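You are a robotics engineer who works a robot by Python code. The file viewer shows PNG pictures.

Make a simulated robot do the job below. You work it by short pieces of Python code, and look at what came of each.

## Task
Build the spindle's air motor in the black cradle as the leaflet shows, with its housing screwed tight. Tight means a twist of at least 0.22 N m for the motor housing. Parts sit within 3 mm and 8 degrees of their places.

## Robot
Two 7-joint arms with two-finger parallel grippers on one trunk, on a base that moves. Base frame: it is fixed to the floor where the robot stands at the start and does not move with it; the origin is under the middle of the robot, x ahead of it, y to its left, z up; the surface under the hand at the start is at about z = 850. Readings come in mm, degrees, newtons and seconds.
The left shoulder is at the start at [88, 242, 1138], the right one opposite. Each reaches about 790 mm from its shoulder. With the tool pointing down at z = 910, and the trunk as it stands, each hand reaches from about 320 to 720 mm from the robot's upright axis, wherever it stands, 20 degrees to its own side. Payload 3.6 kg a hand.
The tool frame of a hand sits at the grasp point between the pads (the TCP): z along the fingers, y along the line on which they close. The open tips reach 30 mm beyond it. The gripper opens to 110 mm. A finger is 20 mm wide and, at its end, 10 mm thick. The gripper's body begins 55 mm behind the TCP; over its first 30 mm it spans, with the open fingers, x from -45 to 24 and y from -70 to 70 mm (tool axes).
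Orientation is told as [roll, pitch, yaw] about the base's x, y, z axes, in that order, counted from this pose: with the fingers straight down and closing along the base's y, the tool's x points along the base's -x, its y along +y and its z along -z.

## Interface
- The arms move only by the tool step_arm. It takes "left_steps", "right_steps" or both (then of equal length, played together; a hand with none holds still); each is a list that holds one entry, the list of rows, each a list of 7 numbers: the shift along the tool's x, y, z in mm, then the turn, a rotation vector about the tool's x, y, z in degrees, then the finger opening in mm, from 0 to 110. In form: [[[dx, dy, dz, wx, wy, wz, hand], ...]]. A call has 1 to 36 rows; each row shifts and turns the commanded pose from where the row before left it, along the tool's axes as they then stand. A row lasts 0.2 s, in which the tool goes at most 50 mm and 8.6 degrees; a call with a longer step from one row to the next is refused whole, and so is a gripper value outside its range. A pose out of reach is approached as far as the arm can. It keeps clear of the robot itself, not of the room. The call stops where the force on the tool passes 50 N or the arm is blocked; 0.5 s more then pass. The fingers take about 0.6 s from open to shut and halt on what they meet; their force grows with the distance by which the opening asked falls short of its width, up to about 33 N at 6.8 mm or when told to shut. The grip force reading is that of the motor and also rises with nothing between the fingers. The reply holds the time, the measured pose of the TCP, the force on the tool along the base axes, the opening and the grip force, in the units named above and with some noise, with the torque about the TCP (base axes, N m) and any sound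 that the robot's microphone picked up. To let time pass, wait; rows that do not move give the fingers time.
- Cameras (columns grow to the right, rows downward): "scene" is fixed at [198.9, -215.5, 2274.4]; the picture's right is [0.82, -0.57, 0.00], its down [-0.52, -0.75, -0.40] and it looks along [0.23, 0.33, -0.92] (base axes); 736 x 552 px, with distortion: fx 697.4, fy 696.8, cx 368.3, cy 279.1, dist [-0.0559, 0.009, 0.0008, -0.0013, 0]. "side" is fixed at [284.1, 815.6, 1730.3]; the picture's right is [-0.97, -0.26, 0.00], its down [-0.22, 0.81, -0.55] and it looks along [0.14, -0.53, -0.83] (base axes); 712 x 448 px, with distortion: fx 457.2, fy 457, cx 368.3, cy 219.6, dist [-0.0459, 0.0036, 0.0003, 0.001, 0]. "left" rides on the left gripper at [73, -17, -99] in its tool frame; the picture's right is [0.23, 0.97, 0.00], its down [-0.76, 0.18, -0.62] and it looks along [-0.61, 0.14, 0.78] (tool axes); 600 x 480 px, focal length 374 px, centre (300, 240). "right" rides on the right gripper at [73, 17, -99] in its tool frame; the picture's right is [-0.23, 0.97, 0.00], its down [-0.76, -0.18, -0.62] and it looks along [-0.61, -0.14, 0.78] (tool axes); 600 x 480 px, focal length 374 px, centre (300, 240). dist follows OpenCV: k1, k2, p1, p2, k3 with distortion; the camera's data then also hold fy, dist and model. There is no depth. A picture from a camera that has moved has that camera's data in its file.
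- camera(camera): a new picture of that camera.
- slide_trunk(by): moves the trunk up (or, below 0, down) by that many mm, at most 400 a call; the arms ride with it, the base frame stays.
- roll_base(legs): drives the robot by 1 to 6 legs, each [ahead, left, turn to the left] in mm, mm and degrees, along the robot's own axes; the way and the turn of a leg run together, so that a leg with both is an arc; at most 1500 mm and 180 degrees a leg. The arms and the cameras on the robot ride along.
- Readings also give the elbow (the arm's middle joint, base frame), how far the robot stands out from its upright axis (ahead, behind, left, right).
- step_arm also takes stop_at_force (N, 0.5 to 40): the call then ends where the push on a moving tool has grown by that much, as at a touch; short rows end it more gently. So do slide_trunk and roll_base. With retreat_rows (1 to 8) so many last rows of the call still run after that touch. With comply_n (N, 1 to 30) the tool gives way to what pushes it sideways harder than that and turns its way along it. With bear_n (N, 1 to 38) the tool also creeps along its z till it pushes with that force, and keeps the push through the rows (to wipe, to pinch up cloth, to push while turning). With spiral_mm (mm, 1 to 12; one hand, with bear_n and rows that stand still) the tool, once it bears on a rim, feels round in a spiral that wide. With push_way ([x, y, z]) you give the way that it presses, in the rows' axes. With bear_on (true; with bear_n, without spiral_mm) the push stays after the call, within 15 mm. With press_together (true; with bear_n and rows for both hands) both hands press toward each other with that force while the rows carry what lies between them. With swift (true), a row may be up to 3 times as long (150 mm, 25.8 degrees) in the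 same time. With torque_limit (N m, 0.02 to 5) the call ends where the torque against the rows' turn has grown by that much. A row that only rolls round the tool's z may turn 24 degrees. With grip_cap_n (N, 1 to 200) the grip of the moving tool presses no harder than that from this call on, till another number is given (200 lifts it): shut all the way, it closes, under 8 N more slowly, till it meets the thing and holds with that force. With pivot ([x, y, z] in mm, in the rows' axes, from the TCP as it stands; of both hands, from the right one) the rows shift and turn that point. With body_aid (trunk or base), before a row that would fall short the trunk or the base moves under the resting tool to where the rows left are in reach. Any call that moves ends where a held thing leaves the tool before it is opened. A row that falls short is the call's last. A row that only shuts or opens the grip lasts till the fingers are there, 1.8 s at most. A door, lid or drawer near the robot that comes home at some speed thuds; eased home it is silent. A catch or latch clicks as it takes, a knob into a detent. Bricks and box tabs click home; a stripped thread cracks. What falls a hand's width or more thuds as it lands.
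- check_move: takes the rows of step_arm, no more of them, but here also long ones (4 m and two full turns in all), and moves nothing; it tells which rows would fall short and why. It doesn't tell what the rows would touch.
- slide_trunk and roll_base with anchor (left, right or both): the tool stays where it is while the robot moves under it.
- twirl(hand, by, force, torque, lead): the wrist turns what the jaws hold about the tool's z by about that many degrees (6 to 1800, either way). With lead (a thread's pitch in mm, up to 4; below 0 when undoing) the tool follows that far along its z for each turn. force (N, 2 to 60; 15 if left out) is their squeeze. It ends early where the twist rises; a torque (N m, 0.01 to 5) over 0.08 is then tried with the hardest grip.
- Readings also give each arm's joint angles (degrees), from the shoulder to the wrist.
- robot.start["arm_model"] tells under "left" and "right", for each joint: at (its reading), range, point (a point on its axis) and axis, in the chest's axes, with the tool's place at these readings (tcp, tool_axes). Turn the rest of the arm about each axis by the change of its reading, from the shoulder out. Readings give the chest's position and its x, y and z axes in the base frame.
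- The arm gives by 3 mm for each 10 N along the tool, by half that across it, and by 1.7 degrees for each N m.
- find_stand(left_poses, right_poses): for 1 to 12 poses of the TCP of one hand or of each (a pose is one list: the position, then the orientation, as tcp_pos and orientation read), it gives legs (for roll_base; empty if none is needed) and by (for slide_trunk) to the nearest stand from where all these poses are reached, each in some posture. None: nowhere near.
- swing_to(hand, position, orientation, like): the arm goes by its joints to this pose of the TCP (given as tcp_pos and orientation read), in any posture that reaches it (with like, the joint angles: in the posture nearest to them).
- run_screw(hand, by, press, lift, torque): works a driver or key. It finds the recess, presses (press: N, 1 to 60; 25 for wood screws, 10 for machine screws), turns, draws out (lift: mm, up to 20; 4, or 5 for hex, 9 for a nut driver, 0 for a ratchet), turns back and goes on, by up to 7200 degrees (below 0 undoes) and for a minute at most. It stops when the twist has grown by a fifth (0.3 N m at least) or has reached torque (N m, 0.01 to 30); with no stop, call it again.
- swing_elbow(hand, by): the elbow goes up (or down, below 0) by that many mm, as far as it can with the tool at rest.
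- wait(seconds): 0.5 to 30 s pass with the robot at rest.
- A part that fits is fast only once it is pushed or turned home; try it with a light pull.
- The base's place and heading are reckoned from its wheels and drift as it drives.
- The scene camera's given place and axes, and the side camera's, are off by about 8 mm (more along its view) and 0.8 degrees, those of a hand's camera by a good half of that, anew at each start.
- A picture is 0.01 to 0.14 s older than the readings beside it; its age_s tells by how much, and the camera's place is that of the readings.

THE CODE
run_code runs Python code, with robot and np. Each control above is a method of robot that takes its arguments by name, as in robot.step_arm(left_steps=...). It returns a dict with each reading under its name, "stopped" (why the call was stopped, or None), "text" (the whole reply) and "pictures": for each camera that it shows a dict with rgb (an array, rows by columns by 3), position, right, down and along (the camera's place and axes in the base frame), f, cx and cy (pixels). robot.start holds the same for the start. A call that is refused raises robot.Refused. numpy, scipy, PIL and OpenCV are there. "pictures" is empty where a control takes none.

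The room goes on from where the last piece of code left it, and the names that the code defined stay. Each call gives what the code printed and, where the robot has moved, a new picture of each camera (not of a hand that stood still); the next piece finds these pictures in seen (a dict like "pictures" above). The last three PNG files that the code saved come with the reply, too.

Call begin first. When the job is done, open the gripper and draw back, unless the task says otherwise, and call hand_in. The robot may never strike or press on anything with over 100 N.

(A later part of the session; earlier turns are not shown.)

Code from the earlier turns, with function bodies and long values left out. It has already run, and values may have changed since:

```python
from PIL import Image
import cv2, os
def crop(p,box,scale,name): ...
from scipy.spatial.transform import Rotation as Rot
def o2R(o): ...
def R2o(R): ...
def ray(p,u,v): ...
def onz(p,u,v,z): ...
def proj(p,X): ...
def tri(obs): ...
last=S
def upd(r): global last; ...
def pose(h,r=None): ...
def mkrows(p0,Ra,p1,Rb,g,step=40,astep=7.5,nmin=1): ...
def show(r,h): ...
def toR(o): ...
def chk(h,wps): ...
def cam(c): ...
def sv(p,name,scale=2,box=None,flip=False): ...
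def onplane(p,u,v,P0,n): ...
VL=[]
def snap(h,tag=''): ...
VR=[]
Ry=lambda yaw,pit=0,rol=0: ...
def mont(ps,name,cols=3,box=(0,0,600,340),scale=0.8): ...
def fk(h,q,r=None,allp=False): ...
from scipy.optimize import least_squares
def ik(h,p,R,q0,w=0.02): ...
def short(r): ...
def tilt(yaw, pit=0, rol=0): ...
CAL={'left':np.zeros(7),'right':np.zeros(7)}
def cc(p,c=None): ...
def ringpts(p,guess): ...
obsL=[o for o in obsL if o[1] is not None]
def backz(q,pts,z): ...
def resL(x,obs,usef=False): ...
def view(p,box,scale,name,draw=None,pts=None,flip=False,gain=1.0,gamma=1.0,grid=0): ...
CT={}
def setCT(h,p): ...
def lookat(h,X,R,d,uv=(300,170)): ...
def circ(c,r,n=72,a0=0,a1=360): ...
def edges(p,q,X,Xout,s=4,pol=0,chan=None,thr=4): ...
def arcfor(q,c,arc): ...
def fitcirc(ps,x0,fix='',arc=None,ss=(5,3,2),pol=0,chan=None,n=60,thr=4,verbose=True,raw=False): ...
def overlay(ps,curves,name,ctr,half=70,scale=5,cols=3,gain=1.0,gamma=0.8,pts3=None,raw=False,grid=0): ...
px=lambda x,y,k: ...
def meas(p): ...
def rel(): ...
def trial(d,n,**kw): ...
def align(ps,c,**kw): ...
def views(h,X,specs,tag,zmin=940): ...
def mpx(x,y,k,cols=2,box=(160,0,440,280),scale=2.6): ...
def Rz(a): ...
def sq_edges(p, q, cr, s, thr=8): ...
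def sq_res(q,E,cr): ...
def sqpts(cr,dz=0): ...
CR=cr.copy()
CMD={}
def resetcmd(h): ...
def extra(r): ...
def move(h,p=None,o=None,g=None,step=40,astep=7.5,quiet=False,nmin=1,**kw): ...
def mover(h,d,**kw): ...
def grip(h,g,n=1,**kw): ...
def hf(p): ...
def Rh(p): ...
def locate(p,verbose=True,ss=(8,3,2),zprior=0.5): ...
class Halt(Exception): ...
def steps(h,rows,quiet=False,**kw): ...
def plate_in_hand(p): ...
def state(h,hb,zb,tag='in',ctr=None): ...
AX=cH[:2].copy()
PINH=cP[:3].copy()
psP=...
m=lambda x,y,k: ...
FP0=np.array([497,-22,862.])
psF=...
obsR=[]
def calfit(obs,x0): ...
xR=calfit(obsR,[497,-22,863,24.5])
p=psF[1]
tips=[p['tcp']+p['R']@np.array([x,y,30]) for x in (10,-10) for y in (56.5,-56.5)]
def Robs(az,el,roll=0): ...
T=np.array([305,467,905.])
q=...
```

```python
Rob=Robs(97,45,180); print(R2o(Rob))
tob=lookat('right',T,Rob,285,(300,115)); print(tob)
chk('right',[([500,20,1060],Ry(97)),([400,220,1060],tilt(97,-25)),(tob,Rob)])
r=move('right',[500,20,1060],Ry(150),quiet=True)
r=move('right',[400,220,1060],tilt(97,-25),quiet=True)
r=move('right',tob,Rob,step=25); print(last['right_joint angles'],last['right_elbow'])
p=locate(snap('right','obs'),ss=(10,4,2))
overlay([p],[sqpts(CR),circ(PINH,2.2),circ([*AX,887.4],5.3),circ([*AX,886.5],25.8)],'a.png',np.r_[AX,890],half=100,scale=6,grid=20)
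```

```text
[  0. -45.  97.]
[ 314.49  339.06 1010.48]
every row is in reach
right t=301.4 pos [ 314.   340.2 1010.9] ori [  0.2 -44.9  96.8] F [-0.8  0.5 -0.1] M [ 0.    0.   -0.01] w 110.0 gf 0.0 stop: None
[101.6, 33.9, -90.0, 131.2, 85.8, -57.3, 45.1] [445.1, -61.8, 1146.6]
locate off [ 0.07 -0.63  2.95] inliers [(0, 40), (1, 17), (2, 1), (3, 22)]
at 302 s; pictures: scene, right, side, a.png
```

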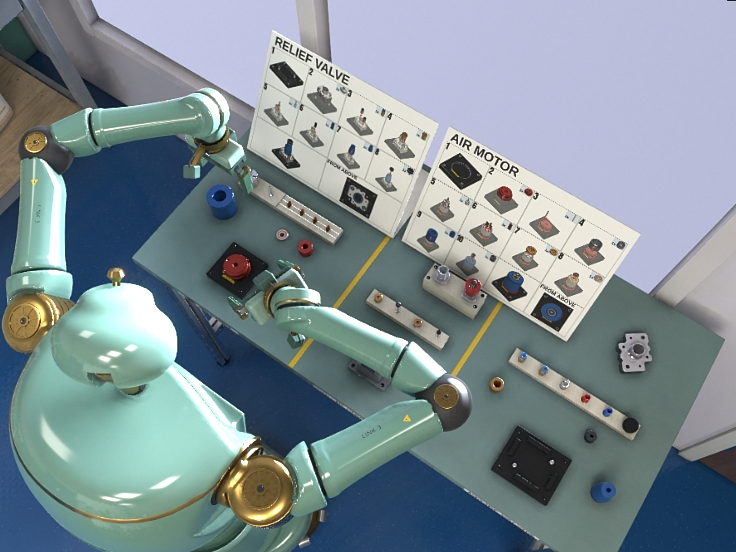

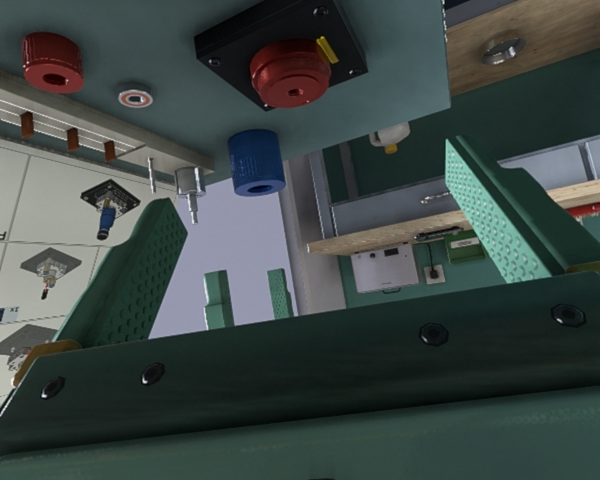

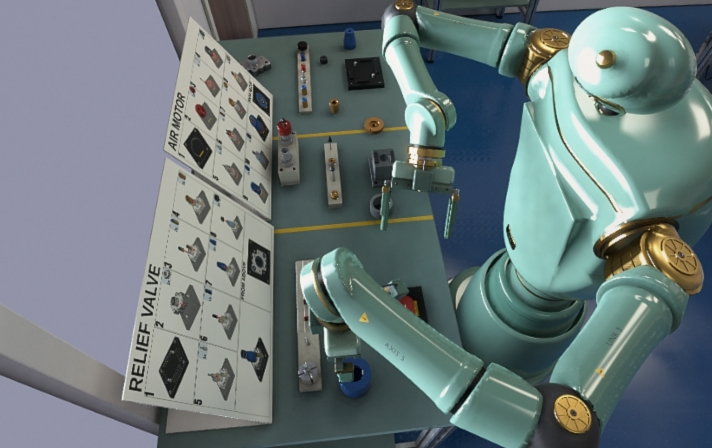

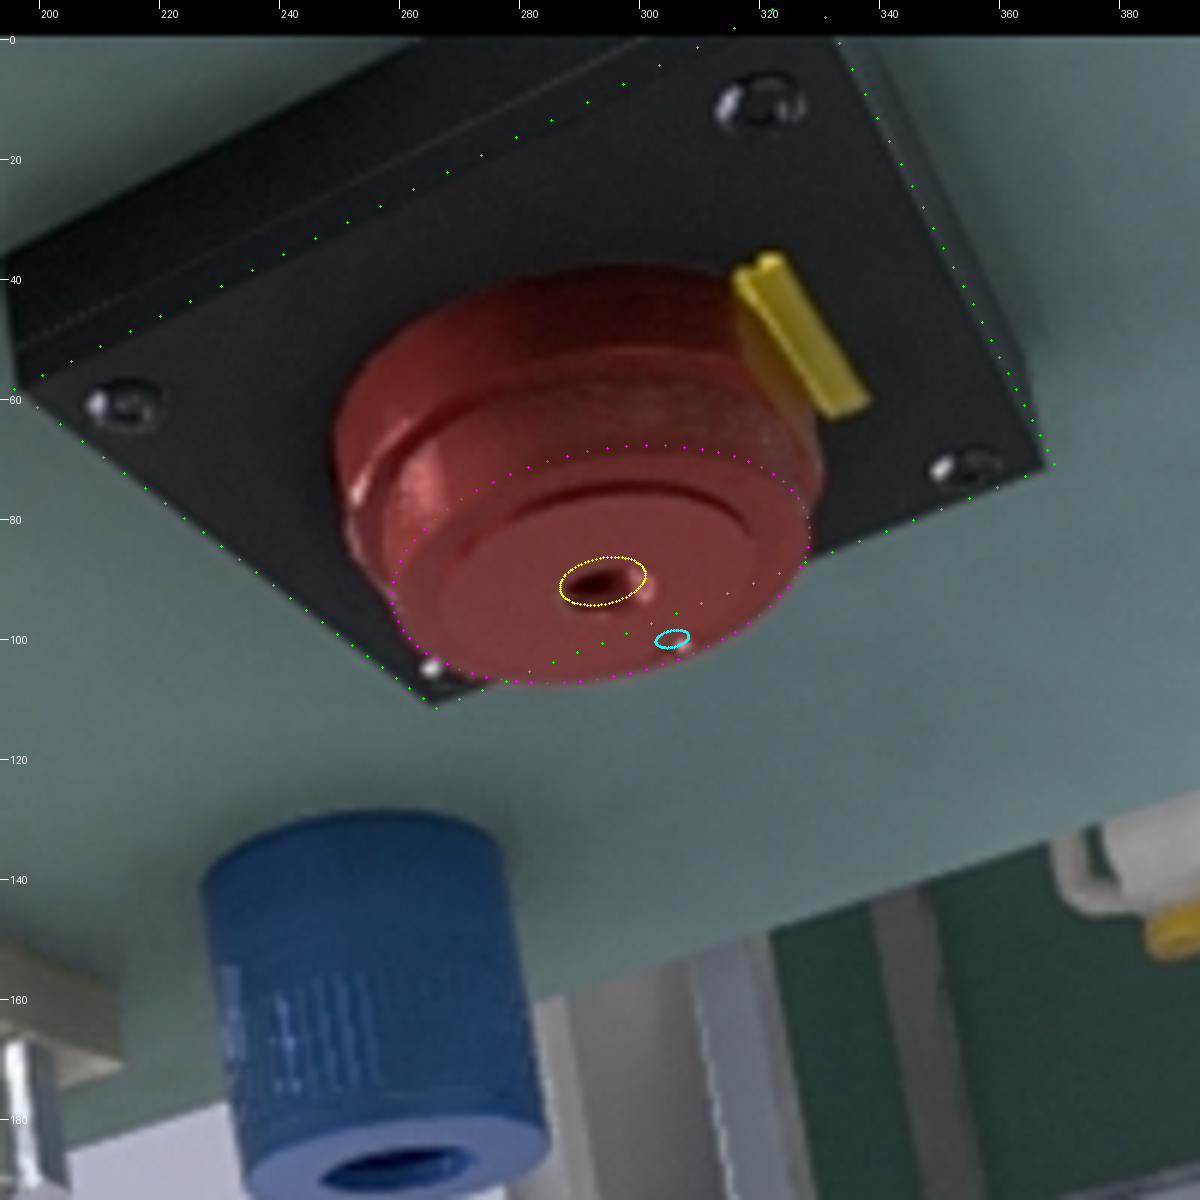

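```python
r=move('left',[330,490,990],Ry(21.8),g=0,quiet=True)
r=move('left',[*(AX+[8,0]),940],Ry(21.8),quiet=True)
def tt():
    p=locate(snap('left','t'),verbose=False,zprior=0.1); VL.pop()
    return p['tcp'],np.array(last['left_tcp_pos']),last['time_s']
def tr(rows,**kw):
    a0,b0,t0=tr.s
    r=steps('left',rows,quiet=True,**kw); a,b,t=tr.s=tt()
    print(np.array(rows)[:,:3].sum(0),kw,'true d',Rz(-21.8)@(a-a0),'read d',Rz(-21.8)@(b-b0),'true',a,'F',last['left_mean force'],'dt %.1f'%(t-t0))
tr.s=tt(); print(tr.s)
for i in range(3):
    tr([[0,0,0,0,0,0,0]]*2,bear_n=3)
    tr([[0,0,-5,0,0,0,0]]*2,comply_n=5)
for d in [(0.5,0,0),(0.5,0,0),(0.5,0,0),(0,0.5,0),(0,0.5,0),(0,2,0),(-2,0,0)]:
    tr([[*d,0,0,0,0]],comply_n=5)
```

```text
(array([313.43, 466.37, 939.22]), array([313.5, 465.3, 939.7]), 304.4)
[0 0 0] {'bear_n': 3} true d [-2.31  2.39 -2.76] read d [-0.89  2.08 -3.1 ] true [310.4  467.72 936.46] F [0.19, -0.13, 0.01] dt 1.4
[  0   0 -10] {'comply_n': 5} true d [ 0.34 -1.99 11.15] read d [ 0.48 -0.95 11.  ] true [311.45 466.   947.61] F [0.23, -0.16, -0.28] dt 1.3
[0 0 0] {'bear_n': 3} true d [ 4.    0.41 -3.17] read d [ 1.65  0.63 -3.4 ] true [315.01 467.87 944.44] F [0.41, -0.14, -0.01] dt 1.3
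[  0   0 -10] {'comply_n': 5} true d [-3.33 -0.08 11.15] read d [-1.17 -0.5  11.6 ] true [311.95 466.55 955.59] F [0.26, 0.1, 0.24] dt 1.4
[0 0 0] {'bear_n': 3} true d [ 2.22  0.81 -3.41] read d [ 0.04  0.63 -3.7 ] true [313.71 468.13 952.18] F [-0.16, -0.3, 0.01] dt 1.2
[  0   0 -10] {'comply_n': 5} true d [-0.88 -0.07 10.57] read d [-0.22 -0.02 11.1 ] true [312.92 467.74 962.75] F [-0.15, 0.13, 0.06] dt 1.3
[0.5 0.  0. ] {'comply_n': 5} true d [-0.    0.02 -0.02] read d [ 0.09 -0.04 -0.1 ] true [312.91 467.76 962.73] F [0.53, -0.17, 0.24] dt 0.9
[0.5 0.  0. ] {'comply_n': 5} true d [-0.86  0.78  0.6 ] read d [-0.37  0.69  0.7 ] true [311.83 468.16 963.33] F [-0.34, -0.21, 0.45] dt 1.1
[0.5 0.  0. ] {'comply_n': 5} true d [ 0.53 -3.56  2.09] read d [ 0.15 -2.32  0.  ] true [313.64 465.05 965.42] F [0.09, -0.09, 0.05] dt 1.0
[0.  0.5 0. ] {'comply_n': 5} true d [ 0.46  2.43 -0.41] read d [-0.43  1.89  0.1 ] true [313.17 467.48 965.01] F [0.01, -0.12, 0.07] dt 1.1
[0.  0.5 0. ] {'comply_n': 5} true d [ 0.06 -0.21  0.13] read d [ 0.06 -0.13  0.1 ] true [313.3  467.31 965.14] F [0.09, 0.19, -0.03] dt 0.9
[0 2 0] {'comply_n': 5} true d [-1.49  2.92 -2.6 ] read d [ 0.06  3.1  -1.6 ] true [310.83 469.46 962.54] F [-0.03, 0.03, -0.19] dt 1.2
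[-2  0  0] {'comply_n': 5} true d [ 2.31 -1.74  0.19] read d [ 1.93 -1.63  0.3 ] true [313.62 468.7  962.73] F [0.1, -0.39, 0.17] dt 1.3
at 320 s; pictures: scene, left, side
```

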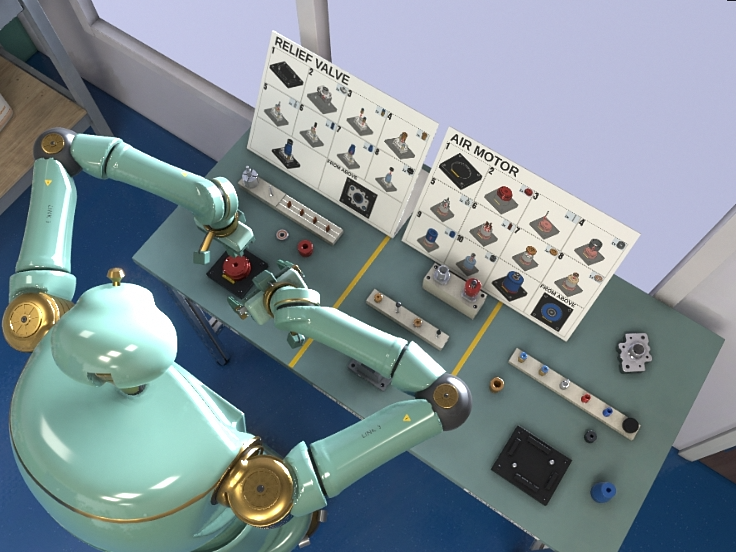

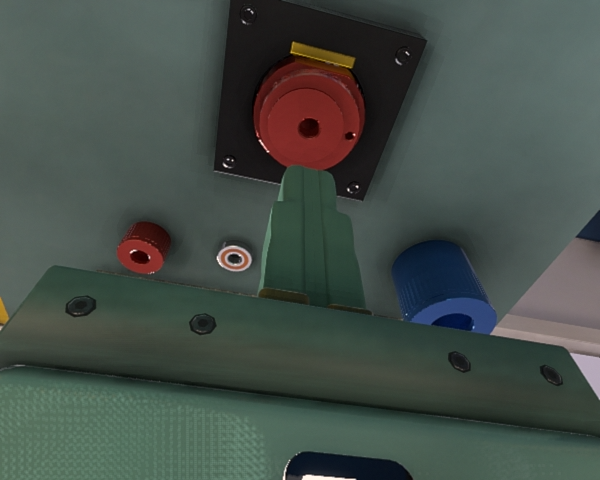

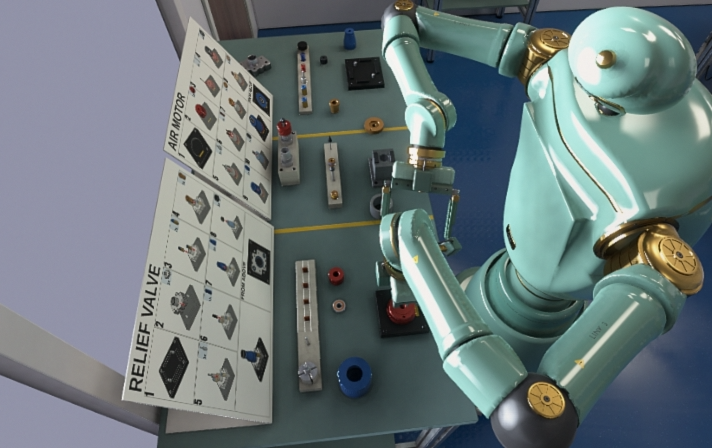

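```python
r=move('left',[*(AX+[0,0]),935],Ry(21.8),quiet=True)
rec=[]
for i in range(12):
    r=steps('left',[[0,0,(2 if i%2 else -2),0,0,0,0]],quiet=True)
    p=locate(snap('left','t'),verbose=False,zprior=0.1); VL.pop()
    pr=dict(cam('right')); pr['hand']='right'
    rec.append((np.array(last['left_tcp_pos']),p,pr,np.array(last['right_tcp_pos']),CMD['left'][0].copy()))
def track(a,b,box):
    x0,y0,x1,y1=box
    A=cv2.cvtColor(a,cv2.COLOR_RGB2GRAY).astype(np.float32);B=cv2.cvtColor(b,cv2.COLOR_RGB2GRAY).astype(np.float32)
    m=cv2.matchTemplate(B[max(y0-12,0):y1+12,x0-12:x1+12],A[y0:y1,x0:x1],cv2.TM_CCOEFF_NORMED)
    j,i=np.unravel_index(m.argmax(),m.shape)
    f=lambda a,b,c:0.5*(a-c)/(a-2*b+c)
    return np.array([i-12+f(*m[j,i-1:i+2]),j-(y0-max(y0-12,0))+f(*m[j-1:j+2,i])])
q=cc(rec[0][2]); u,v=proj(q,rec[0][1]['tcp']+[0,0,-30])[0]; print(u,v)
for rd,p,pr,rr,cm in rec:
    d=track(rec[0][2]['rgb'],pr['rgb'],(int(u)-22,int(v)-8,int(u)+22,int(v)+22)); d0=track(rec[0][2]['rgb'],pr['rgb'],(250,25,345,95))
    tipr=lambda X: proj(q,X+[0,0,-30])[0]
    print('seen',d,'bg',d0,'| by reading',tipr(rd)-tipr(rec[0][0]),'| by left cam',tipr(p['tcp'])-tipr(rec[0][1]['tcp']),rr)
view(rec[0][2],(200,20,400,220),5,'a.png',pts=[(u,v)],flip=True);
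```

```text
295.0524857314 118.40923214177371
seen [-0.01  0.01] bg [0. 0.] | by reading [0. 0.] | by left cam [0. 0.] [ 313.9  340.4 1010.8]
seen [ 0.75 -2.64] bg [-0.03  0.02] | by reading [ 0.93 -0.06] | by left cam [ 2.71 -0.3 ] [ 313.9  340.4 1010.8]
seen [0.68 0.24] bg [0.02 0.01] | by reading [2.2  1.51] | by left cam [5.65 3.28] [ 313.9  340.4 1010.8]
seen [ 0.87 -2.34] bg [0.02 0.  ] | by reading [0.43 0.47] | by left cam [2.52 0.77] [ 313.9  340.4 1010.8]
seen [ 1.27 -1.35] bg [0.01 0.02] | by reading [0.92 1.17] | by left cam [1.36 1.46] [ 313.9  340.4 1010.8]
seen [ 1.15 -3.22] bg [ 0.02 -0.01] | by reading [-0.86 -2.01] | by left cam [ 0.04 -0.71] [ 314.   340.4 1010.8]
seen [ 1.27 -0.64] bg [0.01 0.01] | by reading [3.11 1.94] | by left cam [5.8  1.53] [ 314.   340.4 1010.8]
seen [ 0.23 -3.12] bg [0. 0.] | by reading [ 1.12 -2.33] | by left cam [ 2.43 -3.05] [ 313.9  340.4 1010.8]
seen [ 1.35 -0.98] bg [0.01 0.02] | by reading [2.11 1.61] | by left cam [3.57 1.54] [ 313.9  340.4 1010.8]
seen [ 0.74 -1.01] bg [-0.    0.02] | by reading [1.25 1.  ] | by left cam [1.86 2.16] [ 313.9  340.4 1010.8]
seen [ 2.06 -0.7 ] bg [-0.02  0.04] | by reading [2.18 2.23] | by left cam [3.79 1.35] [ 313.9  340.4 1010.8]
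seen [ 1.18 -2.38] bg [0.01 0.  ] | by reading [ 0.37 -1.19] | by left cam [ 1.93 -0.48] [ 314.   340.4 1010.8]
at 333 s; pictures: scene, left, side, a.png
```

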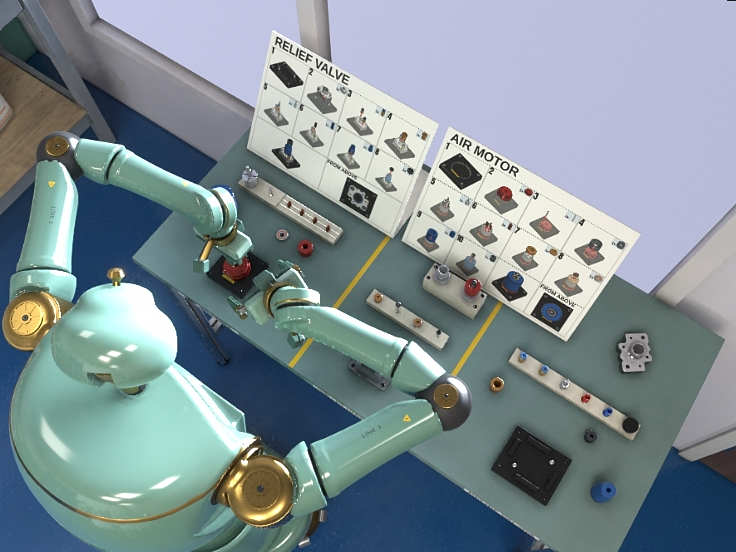

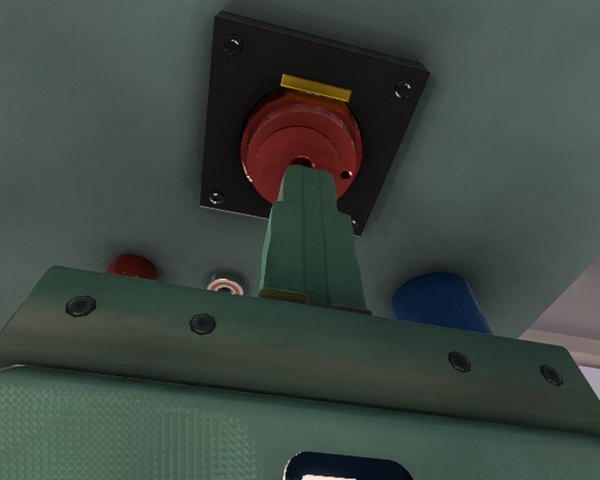

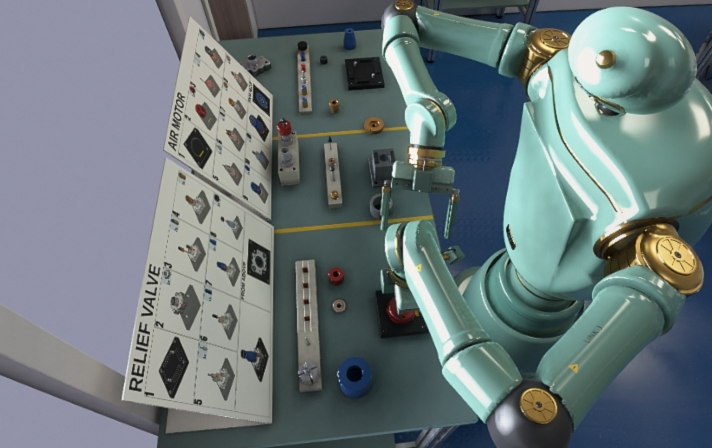

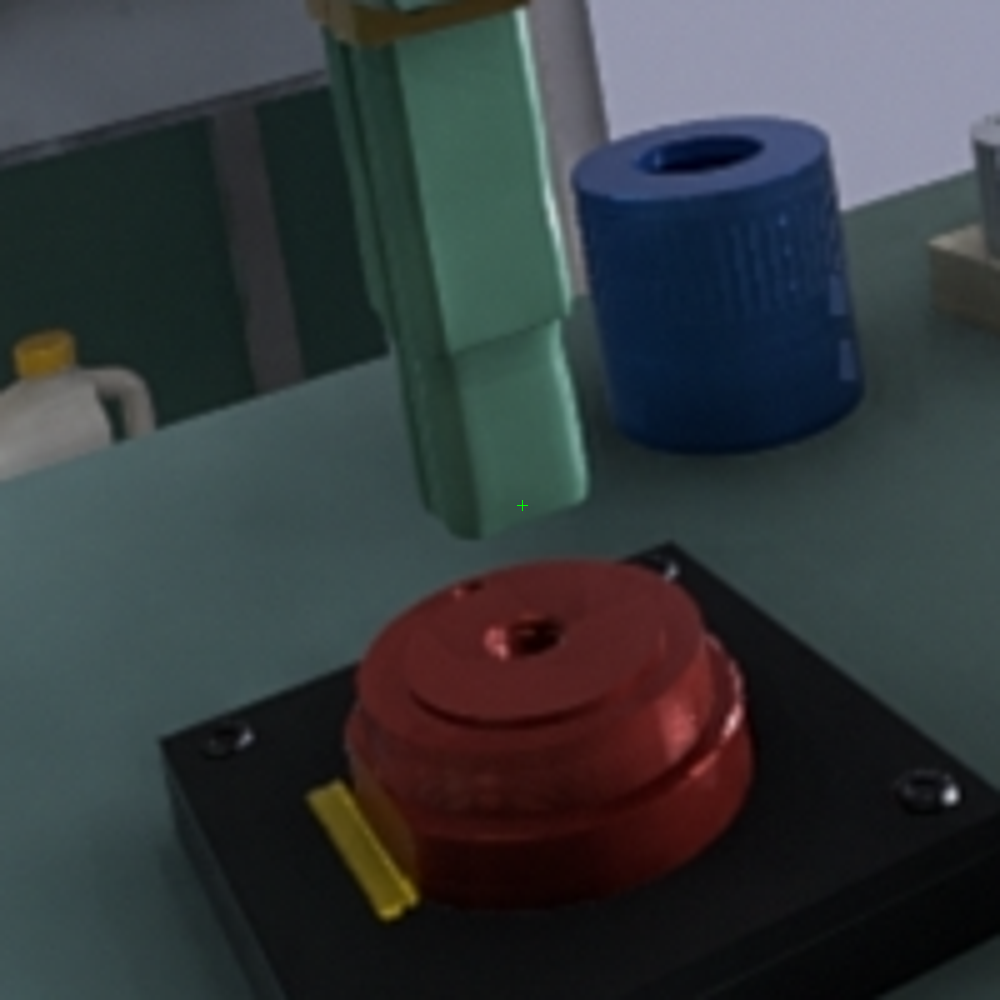

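```python
for rd,p,pr,rr,cm in rec:
    off=p['tcp']-rd
    rep=p['position']-off
    print('read',rd-rec[0][0],'cam rep',rep-(rec[0][1]['position']-(rec[0][1]['tcp']-rec[0][0])),'off',off,'cam located',p['position']-rec[0][1]['position'],'ax',(p['along']-rec[0][1]['along'])*57.3)
print([ (v['R'].T@(v['position']-v['tcp'])).round(1).tolist() for v in VL[8:20]])
```

```text
read [0. 0. 0.] cam rep [0. 0. 0.] off [1.48 0.31 0.13] cam located [0. 0. 0.] ax [0. 0. 0.]
read [-0.7  1.  -0.4] cam rep [-0.  -1.  -2.5] off [ 0.16  0.71 -0.  ] cam located [-1.31 -0.6  -2.63] ax [0.1  0.06 0.09]
read [-1.4  0.7  1.1] cam rep [ 1.5 -0.8 -1.7] off [-0.78  0.72  1.74] cam located [-0.76 -0.39 -0.09] ax [0.07 0.03 0.05]
read [-0.3  1.9 -0.5] cam rep [ 0.5 -0.5 -3. ] off [0.02 0.56 0.52] cam located [-0.96 -0.25 -2.6 ] ax [0.01 0.14 0.07]
read [-0.5 -0.2  1.1] cam rep [-0.8 -0.8 -0.5] off [1.2  0.22 0.45] cam located [-1.08 -0.89 -0.18] ax [0.01 0.07 0.03]
read [ 0.4 -1.5 -0.9] cam rep [-0.9 -1.8 -2.5] off [0.98 0.87 0.95] cam located [-1.4  -1.24 -1.67] ax [0.05 0.01 0.03]
read [-2.   0.8  1.5] cam rep [ 0.7 -0.6  0.3] off [-0.49  0.2   0.24] cam located [-1.26 -0.7   0.41] ax [0.06 0.11 0.09]
read [-1.1  0.2 -1.7] cam rep [ 0.5 -1.4 -1. ] off [ 0.43  1.24 -0.69] cam located [-0.55 -0.47 -1.82] ax [-0.01  0.03  0.01]
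read [-1.3  0.   1.5] cam rep [-0.1 -0.3  0. ] off [0.43 0.03 0.4 ] cam located [-1.15 -0.58  0.28] ax [0.01 0.13 0.06]
read [-0.8  1.3  0.3] cam rep [-0.5 -1.7 -1.9] off [1.17 1.24 0.65] cam located [-0.81 -0.76 -1.38] ax [0.03 0.08 0.05]
read [-1.3  1.   1.5] cam rep [-0.5 -1.6  0.8] off [ 0.2   0.91 -0.6 ] cam located [-1.78 -1.    0.07] ax [0.03 0.13 0.07]
read [-0.4 -0.5 -0.6] cam rep [ 0.1 -1.3 -2. ] off [0.44 0.68 0.69] cam located [-0.94 -0.93 -1.44] ax [-0.06  0.18  0.04]
[[73.2, -16.4, -99.8], [73.0, -17.4, -100.2], [74.2, -18.4, -100.1], [72.8, -18.4, -101.1], [71.6, -18.0, -101.6], [73.2, -17.1, -100.3], [73.3, -18.1, -99.6], [75.2, -17.8, -100.2], [73.8, -17.3, -101.6], [75.9, -16.9, -99.5], [72.9, -17.9, -100.2], [74.3, -18.7, -99.3]]
at 333 s; pictures: none, as the robot has not moved
```

```python
CREP={}
for h,V in (('left',VL),('right',VR)):
    a=np.array([v['R'].T@(v['position']-v['tcp']) for v in V]); CREP[h]=a.mean(0); print(h,len(a),a.mean(0),a.std(0))
def fuse(p):
    if p.get('fused'): return p
    cp=p['R']@CREP[p['hand']]
    p['tcp_read']=p['tcp'].copy()
    p['position']=0.5*(np.array(p['position'])+p['tcp']+cp); p['tcp']=p['position']-cp; p['fused']=True
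    return p
for v in VL+VR: fuse(v)
_snap=snap
def snap(h,tag=''): return fuse(_snap(h,tag))
def setCTall(h,V):
    CT[h]=(np.mean([p['R'].T@(cc(p)['position']-p['tcp']) for p in V],0), None)
    As=[p['R'].T@np.stack([cc(p)[k] for k in('right','down','along')],1) for p in V]
    CT[h]=(CT[h][0],Rot.from_matrix(As).mean().as_matrix()); print(h,CT[h][0])
obsL2=[(p,pts) for p,pts in obsL]
xL2=calfit(obsL2,[430.6,488.7,858.4,9]); CAL['left']=np.r_[xL2[:6],0]
xR=calfit(obsR,[497,-22,863,24.5]); CAL['right']=np.r_[xR[:6],0]
setCTall('left',VL); setCTall('right',VR)
for h,p,tp in (('left',VL[9],[(436.5,196),(170.3,138.3),(418.2,230.5),(170,181)]),('right',psF[1],[(446,138),(168,197),(446.3,184),(187.3,233.5)])):
    q=hf(p)
    X=np.array([onz(q,u,v,-30) for u,v in tp]); print(h,X[:,:2].round(2).tolist(),'centre',X.mean(0))
```

```text
left 71 [  73.38  -17.28 -100.18] [1.08 0.89 0.85]
right 15 [ 73.19  16.81 -98.99] [0.96 0.99 0.7 ]
[ -1.8   -0.8  -10.45  -0.37   0.11  -0.34 431.19 488.8  858.27   8.99] sd [0.93 1.08 1.   0.21 0.21 0.16 0.26 0.26 0.9  0.03]
[[ 0.04  0.46  0.52 -0.17 -0.22  0.27 -0.41  0.4  -0.43  0.43 -0.26  0.22  0.07  0.17 -0.26 -0.11  0.16 -0.27  0.03 -0.65]
 [-0.51  0.21  0.23 -0.12  0.37 -0.13 -0.21  0.55 -0.17 -0.29 -0.66 -0.19  0.14  0.37  0.44 -0.47  0.02  0.02  0.26  0.11]
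 [ 0.09  0.4   0.42 -0.11  0.01  0.34 -0.05  0.16 -0.03 -0.14 -0.25  0.04 -0.08 -0.41 -0.02 -0.26  0.08 -0.05 -0.   -0.14]]
[ -1.72   0.74  -5.08   0.46  -0.02  -0.05 496.87 -22.67 861.37  25.77] sd [1.1  1.49 1.45 0.34 0.26 0.19 0.31 0.29 1.08 0.12]
[[-0.15 -0.37  0.45  0.41  0.05 -0.63 -0.02  0.09  0.04  0.04  0.06]
 [-0.1  -0.35  0.11  0.73 -0.04 -0.29 -0.09  0.2  -0.06  0.07 -0.11]
 [-0.01 -0.37  0.12 -0.26 -0.15  0.04  0.31  0.09  0.3  -0.16  0.08]]
left [  79.92  -20.66 -107.86]
right [  76.1    15.73 -103.43]
left [[-9.22, 56.62], [-9.17, -55.94], [10.04, 56.94], [10.24, -55.67]] centre [  0.47   0.49 -30.  ]
right [[-9.17, 55.97], [-8.96, -56.44], [10.93, 56.24], [10.59, -56.38]] centre [  0.85  -0.15 -30.  ]
at 333 s; pictures: none, as the robot has not moved
```

```python
vs=[v for v in VL if v['tag'] in('cradle','red_in')]; print(len(vs))
Q=[cc(p) for p in vs]; cr=CR.copy()
for s in (5,3,2):
    Es=[sq_edges(p,q,cr,s) for p,q in zip(vs,Q)]
    def f(x):
        off=x[6:].reshape(-1,3)
        return np.concatenate([sq_res(dict(q,position=q['position']+o),E,x[:6]) for q,E,o in zip(Q,Es,off)]+[x[6:]*0.7])
    so=least_squares(f,np.r_[cr,np.zeros(3*len(vs))],loss='cauchy',f_scale=0.3); cr=so.x[:6]
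print(CR,cr,so.x[6:].reshape(-1,3).T,np.median(np.abs(so.fun)))
CR=cr.copy()
def locate(p,verbose=False,ss=(7,3,2),zprior=0.7):
    q=cc(p); off=np.zeros(3)
    for s in ss:
        qq=dict(q,position=q['position']+off)
        E=sq_edges(p,qq,CR,s,thr=10)
        f=lambda o: np.r_[sq_res(dict(q,position=q['position']+o),E,CR),o*np.array([0.3,0.3,zprior])]
        so=least_squares(f,off,loss='cauchy',f_scale=0.25); off=so.x
    inl=[(k,int((np.abs(sq_res(dict(q,position=q['position']+off),[(e,k,fa)],CR))<0.35).sum())) for e,k,fa in E]
    if verbose: print('locate off',off,'inliers',inl)
    return dict(p,position=p['position']+off,tcp=p['tcp']+off)
ps=[locate(v,True) for v in VL if v['tag']=='red_in']
cH=fitcirc(ps,[*AX,887,5.4],pol=1)
cP=fitcirc(ps,[*PINH,2.2],pol=1,ss=(3,2,2))
cT=fitcirc(ps,[*cH[:2],cH[2]-1,25.8],arc=('far',60),chan=[1,-1,0],pol=-1)
cB=fitcirc(ps,[*(cH[:3]+Rz(111.84)@[-2,0,1]),19.3],thr=1.5,ss=(2,1.5))
AX=(cH[:2]+cT[:2])/2; PINH=cP[:3].copy(); print(AX,PINH,np.linalg.norm(PINH[:2]-AX))
Q=[cc(p) for p in psP]
pinT=tri([(Q[0],*m(324,464,0)),(Q[1],*m(975,343,1)),(Q[2],*m(252,1096,2)),(Q[3],*m(1053,936,3))]); print('pin top',pinT)
pinB=tri([(Q[0],*m(329,385,0)),(Q[1],*m(991,270,1)),(Q[2],*m(274,975,2)),(Q[3],*m(1059,871,3))]); print('pin base',pinB)
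rotT=tri([(Q[0],*m(443,264,0)),(Q[1],*m(1279,472,1)),(Q[2],*m(514,1252,2)),(Q[3],*m(1151,1256,3))]); print('rotor top',rotT)
rotS=tri([(Q[0],*m(436,228,0)),(Q[1],*m(1268,430,1)),(Q[2],*m(516,1190,2)),(Q[3],*m(1148,1215,3))]); print('rotor shoulder',rotS)
rotB=tri([(Q[0],*m(432,193,0)),(Q[1],*m(1255,380,1)),(Q[2],*m(516,1120,2)),(Q[3],*m(1144,1160,3))]); print('rotor body top',rotB)
```

```text
9
[304.36 467.24 867.44  48.32  21.84  16.03] [304.71 467.19 867.12  47.96  22.05  16.05] [[ 0.6  -0.17 -0.09  0.77 -0.12  0.89  0.1  -0.8  -1.22]
 [ 0.21 -0.4   0.27  0.22 -0.4  -0.12 -0.12 -0.05  0.2 ]
 [-0.13 -0.37  0.3  -0.68 -1.06  0.31  0.92  0.13 -0.01]] 0.0904249438622422
locate off [ 0.94 -0.2   0.43] inliers [(0, 40), (1, 40), (2, 40), (3, 30)]
locate off [ 0.16 -0.1   0.85] inliers [(0, 39), (1, 40), (2, 33), (3, 40)]
locate off [-0.9   0.04  0.33] inliers [(0, 40), (1, 40), (2, 40), (3, 40)]
locate off [-1.23  0.2  -0.  ] inliers [(1, 40), (2, 40), (3, 40)]
circle [305.32 467.5  887.62   5.12] n [59, 58, 57, 58] mad 0.21
circle [297.36 487.46 886.09   2.11] n [60, 60, 59, 60] mad 0.19
circle [305.23 467.61 887.06  26.06] n [60, 60, 60, 60] mad 0.13
circle [305.96 465.69 888.68  19.13] n [48, 50, 41, 50] mad 0.15
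[305.27 467.56] [297.36 487.46 886.09] 21.41388179416196
pin top (array([462.78, 584.05, 905.52]), [0.19, 1.09, 0.56, 1.02])
pin base (array([462.76, 583.79, 868.25]), [0.4, 1.38, 0.58, 1.17])
rotor top (array([440.1 , 639.63, 933.05]), [0.46, 1.24, 0.58, 0.86])
rotor shoulder (array([439.87, 639.88, 917.57]), [0.22, 0.96, 0.52, 0.29])
rotor body top (array([440.07, 639.67, 897.25]), [0.53, 1.22, 0.54, 0.88])
at 333 s; pictures: none, as the robot has not moved
```

```python
OFFL=np.array([0.4,0.3,0])
PT=pinT[0]; yaw=22
r=move('left',[330,490,990],Ry(yaw),g=24,quiet=True)
t=np.r_[PT[:2],990]-Rz(yaw)@(OFFL+[-2,0,0])
r=move('left',t,Ry(yaw),quiet=True)
r=move('left',[t[0],t[1],942],Ry(yaw),step=12,quiet=True)
p1=snap('left','pinpre')
r=move('left',[t[0],t[1],921],Ry(yaw),step=6,stop_at_force=4)
p2=snap('left','pinpre')
overlay([p1,p2],[circ(PT,2),circ(pinB[0],2.7)],'a.png',PT+[0,0,-12],half=60,scale=6,grid=10)
```

```text
left t=338.4 pos [464.3 585.6 921.1] ori [ 0.  -0.3 22.2] F [-0.5  0.2  0.6] M [-0.02 -0.03 -0.01] w 24.0 gf 0.1 stop: None
at 339 s; pictures: scene, left, side, a.png
```

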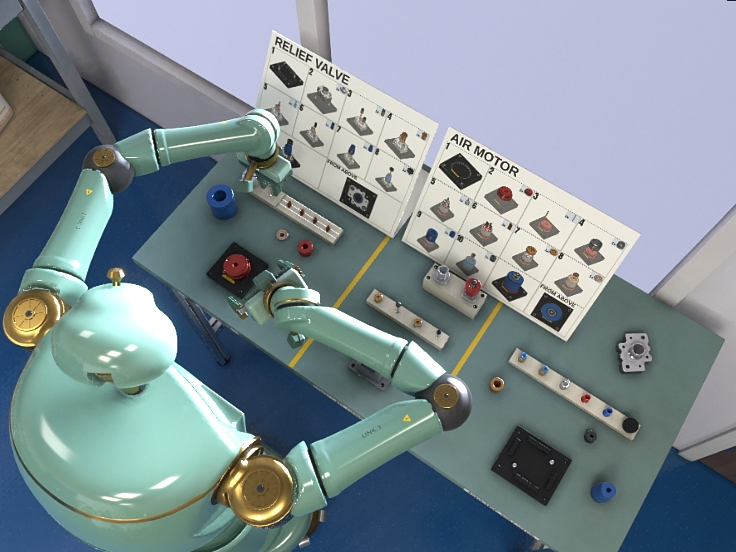

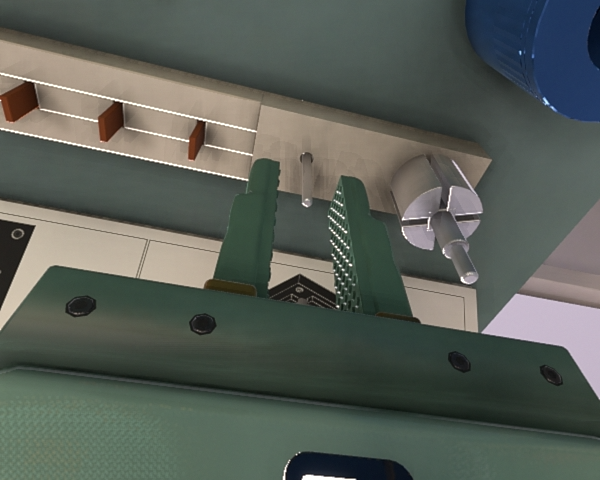

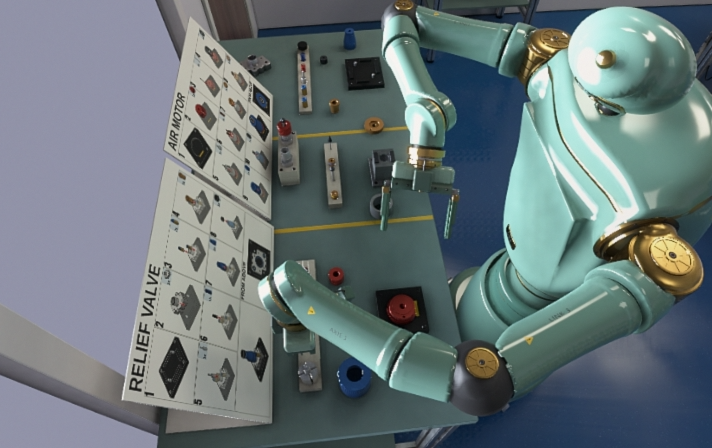

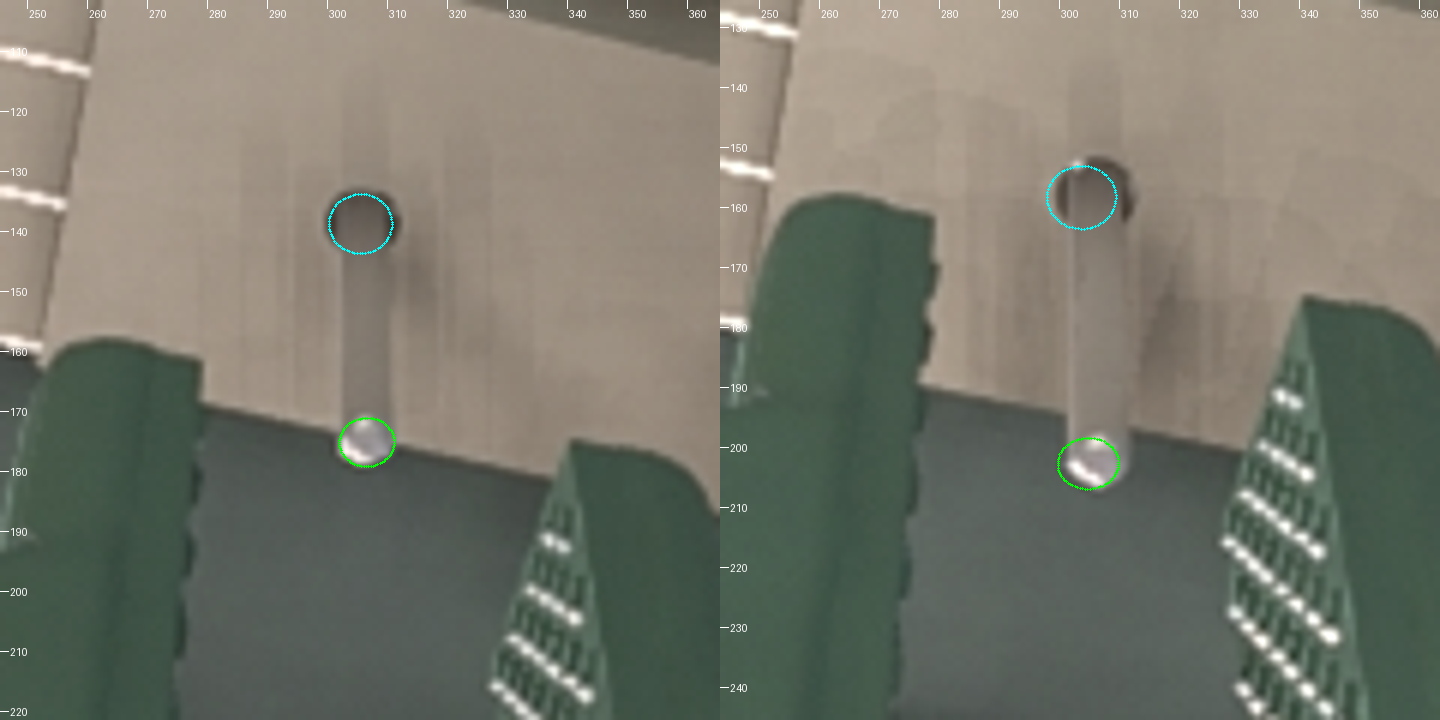

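```python
q=hf(p2); print('pin top in hand',onz(q,306.2,202.3,905.5-p2['tcp'][2]),'base',onz(q,305.7,157.3,868.3-p2['tcp'][2]))
r=grip('left',10,quiet=True)
r=grip('left',0); r=grip('left',0,n=2)
pPg=snap('left','pingrip'); print(last['left_mean force'],pPg['tcp'])
r=mover('left',[0,0,24],step=3,stop_at_force=12)
pPh=snap('left','pinheld'); print(last['left_mean force'],pPh['tcp'])
a=view(pPg,(255,110,355,230),7,None,grid=10,gamma=0.8); b=view(pPh,(255,110,355,230),7,None,grid=10,gamma=0.8)
def side(ims,name):
    M=Image.new('RGB',(sum(i.width for i in ims),max(i.height for i in ims)));x=0
    for i in ims: M.paste(i,(x,0)); x+=i.width
    M.save(name)
side([a,b],'a.png')
```

```text
pin top in hand [ -1.8    0.25 -15.85] base [ -2.6    0.2  -53.05]
left t=340.1 pos [464.3 584.6 920.9] ori [ 0.  -0.2 22.2] F [ 0.  -0.2  0.1] M [-0.03 -0.01  0.03] w 2.4 gf 33.2 stop: None
left t=340.6 pos [464.3 584.7 920.9] ori [ 0.  -0.2 22.2] F [ 0.6 -0.1  0.2] M [ 0.01 -0.01  0.  ] w 2.4 gf 33.1 stop: None
[-0.24, -0.14, 0.23] [463.82 584.23 920.89]
left t=343.2 pos [464.5 586.  945.9] ori [ 0.  -0.2 22.2] F [-0.1 -0.3 -1.7] M [-0.02  0.    0.01] w 2.4 gf 33.3 stop: None
[0.05, -0.09, 0.01] [464.32 585.23 945.44]
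at 344 s; pictures: scene, left, side, a.png
```

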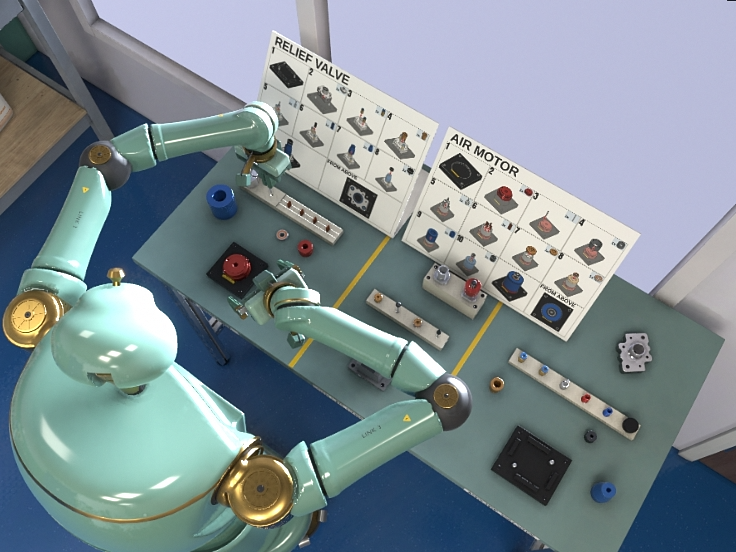

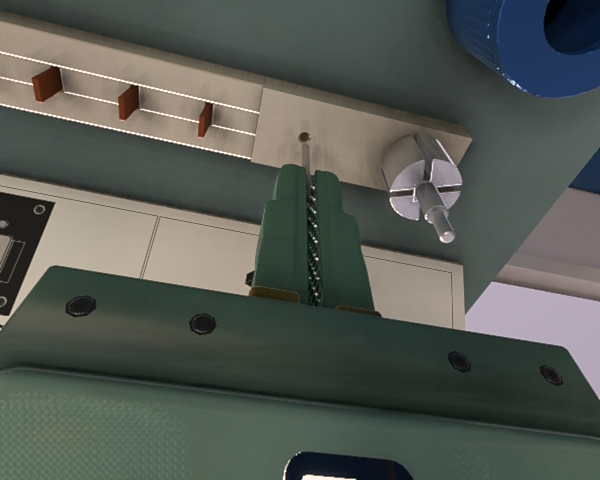

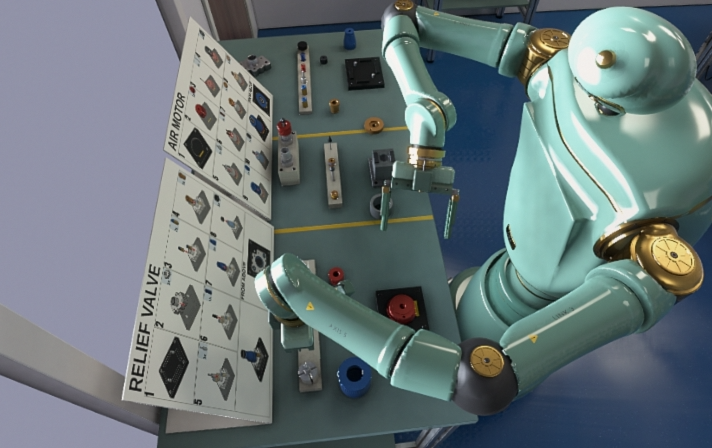

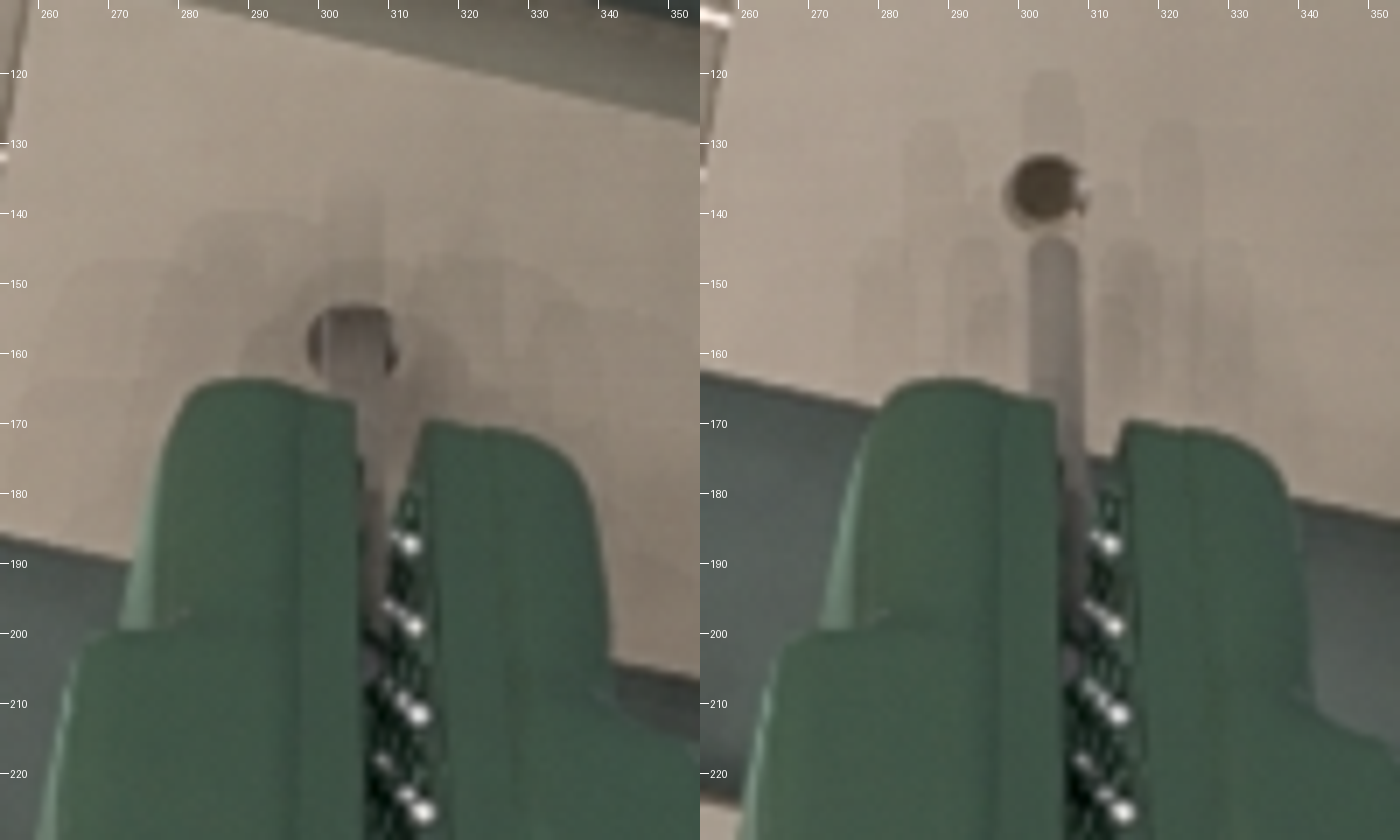

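```python
q=hf(pPh); o,d=ray(q,305.2,146.3); tipH=o+d*((-2.5-o[0])/d[0]); print('tip in hand',tipH)
r=move('left',[*CMD['left'][0][:2],962],step=8,quiet=True)
tgt=PINH-Rz(22)@tipH
r=move('left',[tgt[0],tgt[1],962],Ry(22),step=15,quiet=True)
r=move('left',tgt+[0,0,6],Ry(22),step=5)
def both(tag=''):
    pl=locate(snap('left',tag),True); 
    pr=dict(cam('right')); pr['tcp'],pr['R']=pose('right'); pr['hand']='right'; fuse(pr)
    return pl,pr
def regright(pr):
    """register the right picture on the cradle; keep while the right arm stands"""
    return locate(pr,True,ss=(8,4,2),zprior=0.3)
pl,pr=both(); pr=regright(pr)
X=pl['tcp']+Rh(pl)@tipH; print('tip - hole',X-PINH)
a=view(pl,(265,105,345,185),8.5,None,draw=[proj(cc(pl),circ(PINH,2.2))],pts=[proj(cc(pl),X)[0]],grid=10,gamma=0.8)
u,v=proj(cc(pr),PINH)[0]
b=view(pr,(u-40,v-15,u+40,v+65),8.5,None,draw=[proj(cc(pr),circ(PINH,2.2)),proj(cc(pr),X+np.linspace(0,30,7)[:,None]*[0,0,1])],pts=[proj(cc(pr),X)[0]],grid=10,gamma=0.7)
side([a,b],'a.png')
```

```text
tip in hand [ -2.5    0.09 -65.13]
left t=348.3 pos [299.6 489.5 957.8] ori [ 0.  -0.3 22.2] F [0.7 0.  0. ] M [0.02 0.   0.04] w 2.4 gf 32.6 stop: None
locate off [ 0.16 -0.37 -0.25] inliers [(0, 26), (1, 31), (2, 11), (3, 38)]
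locate off [ 0.02 -0.74  0.93] inliers [(0, 40), (1, 16), (2, 5), (3, 22)]
tip - hole [-0.47  1.22  5.91]
at 349 s; pictures: scene, left, side, a.png
```

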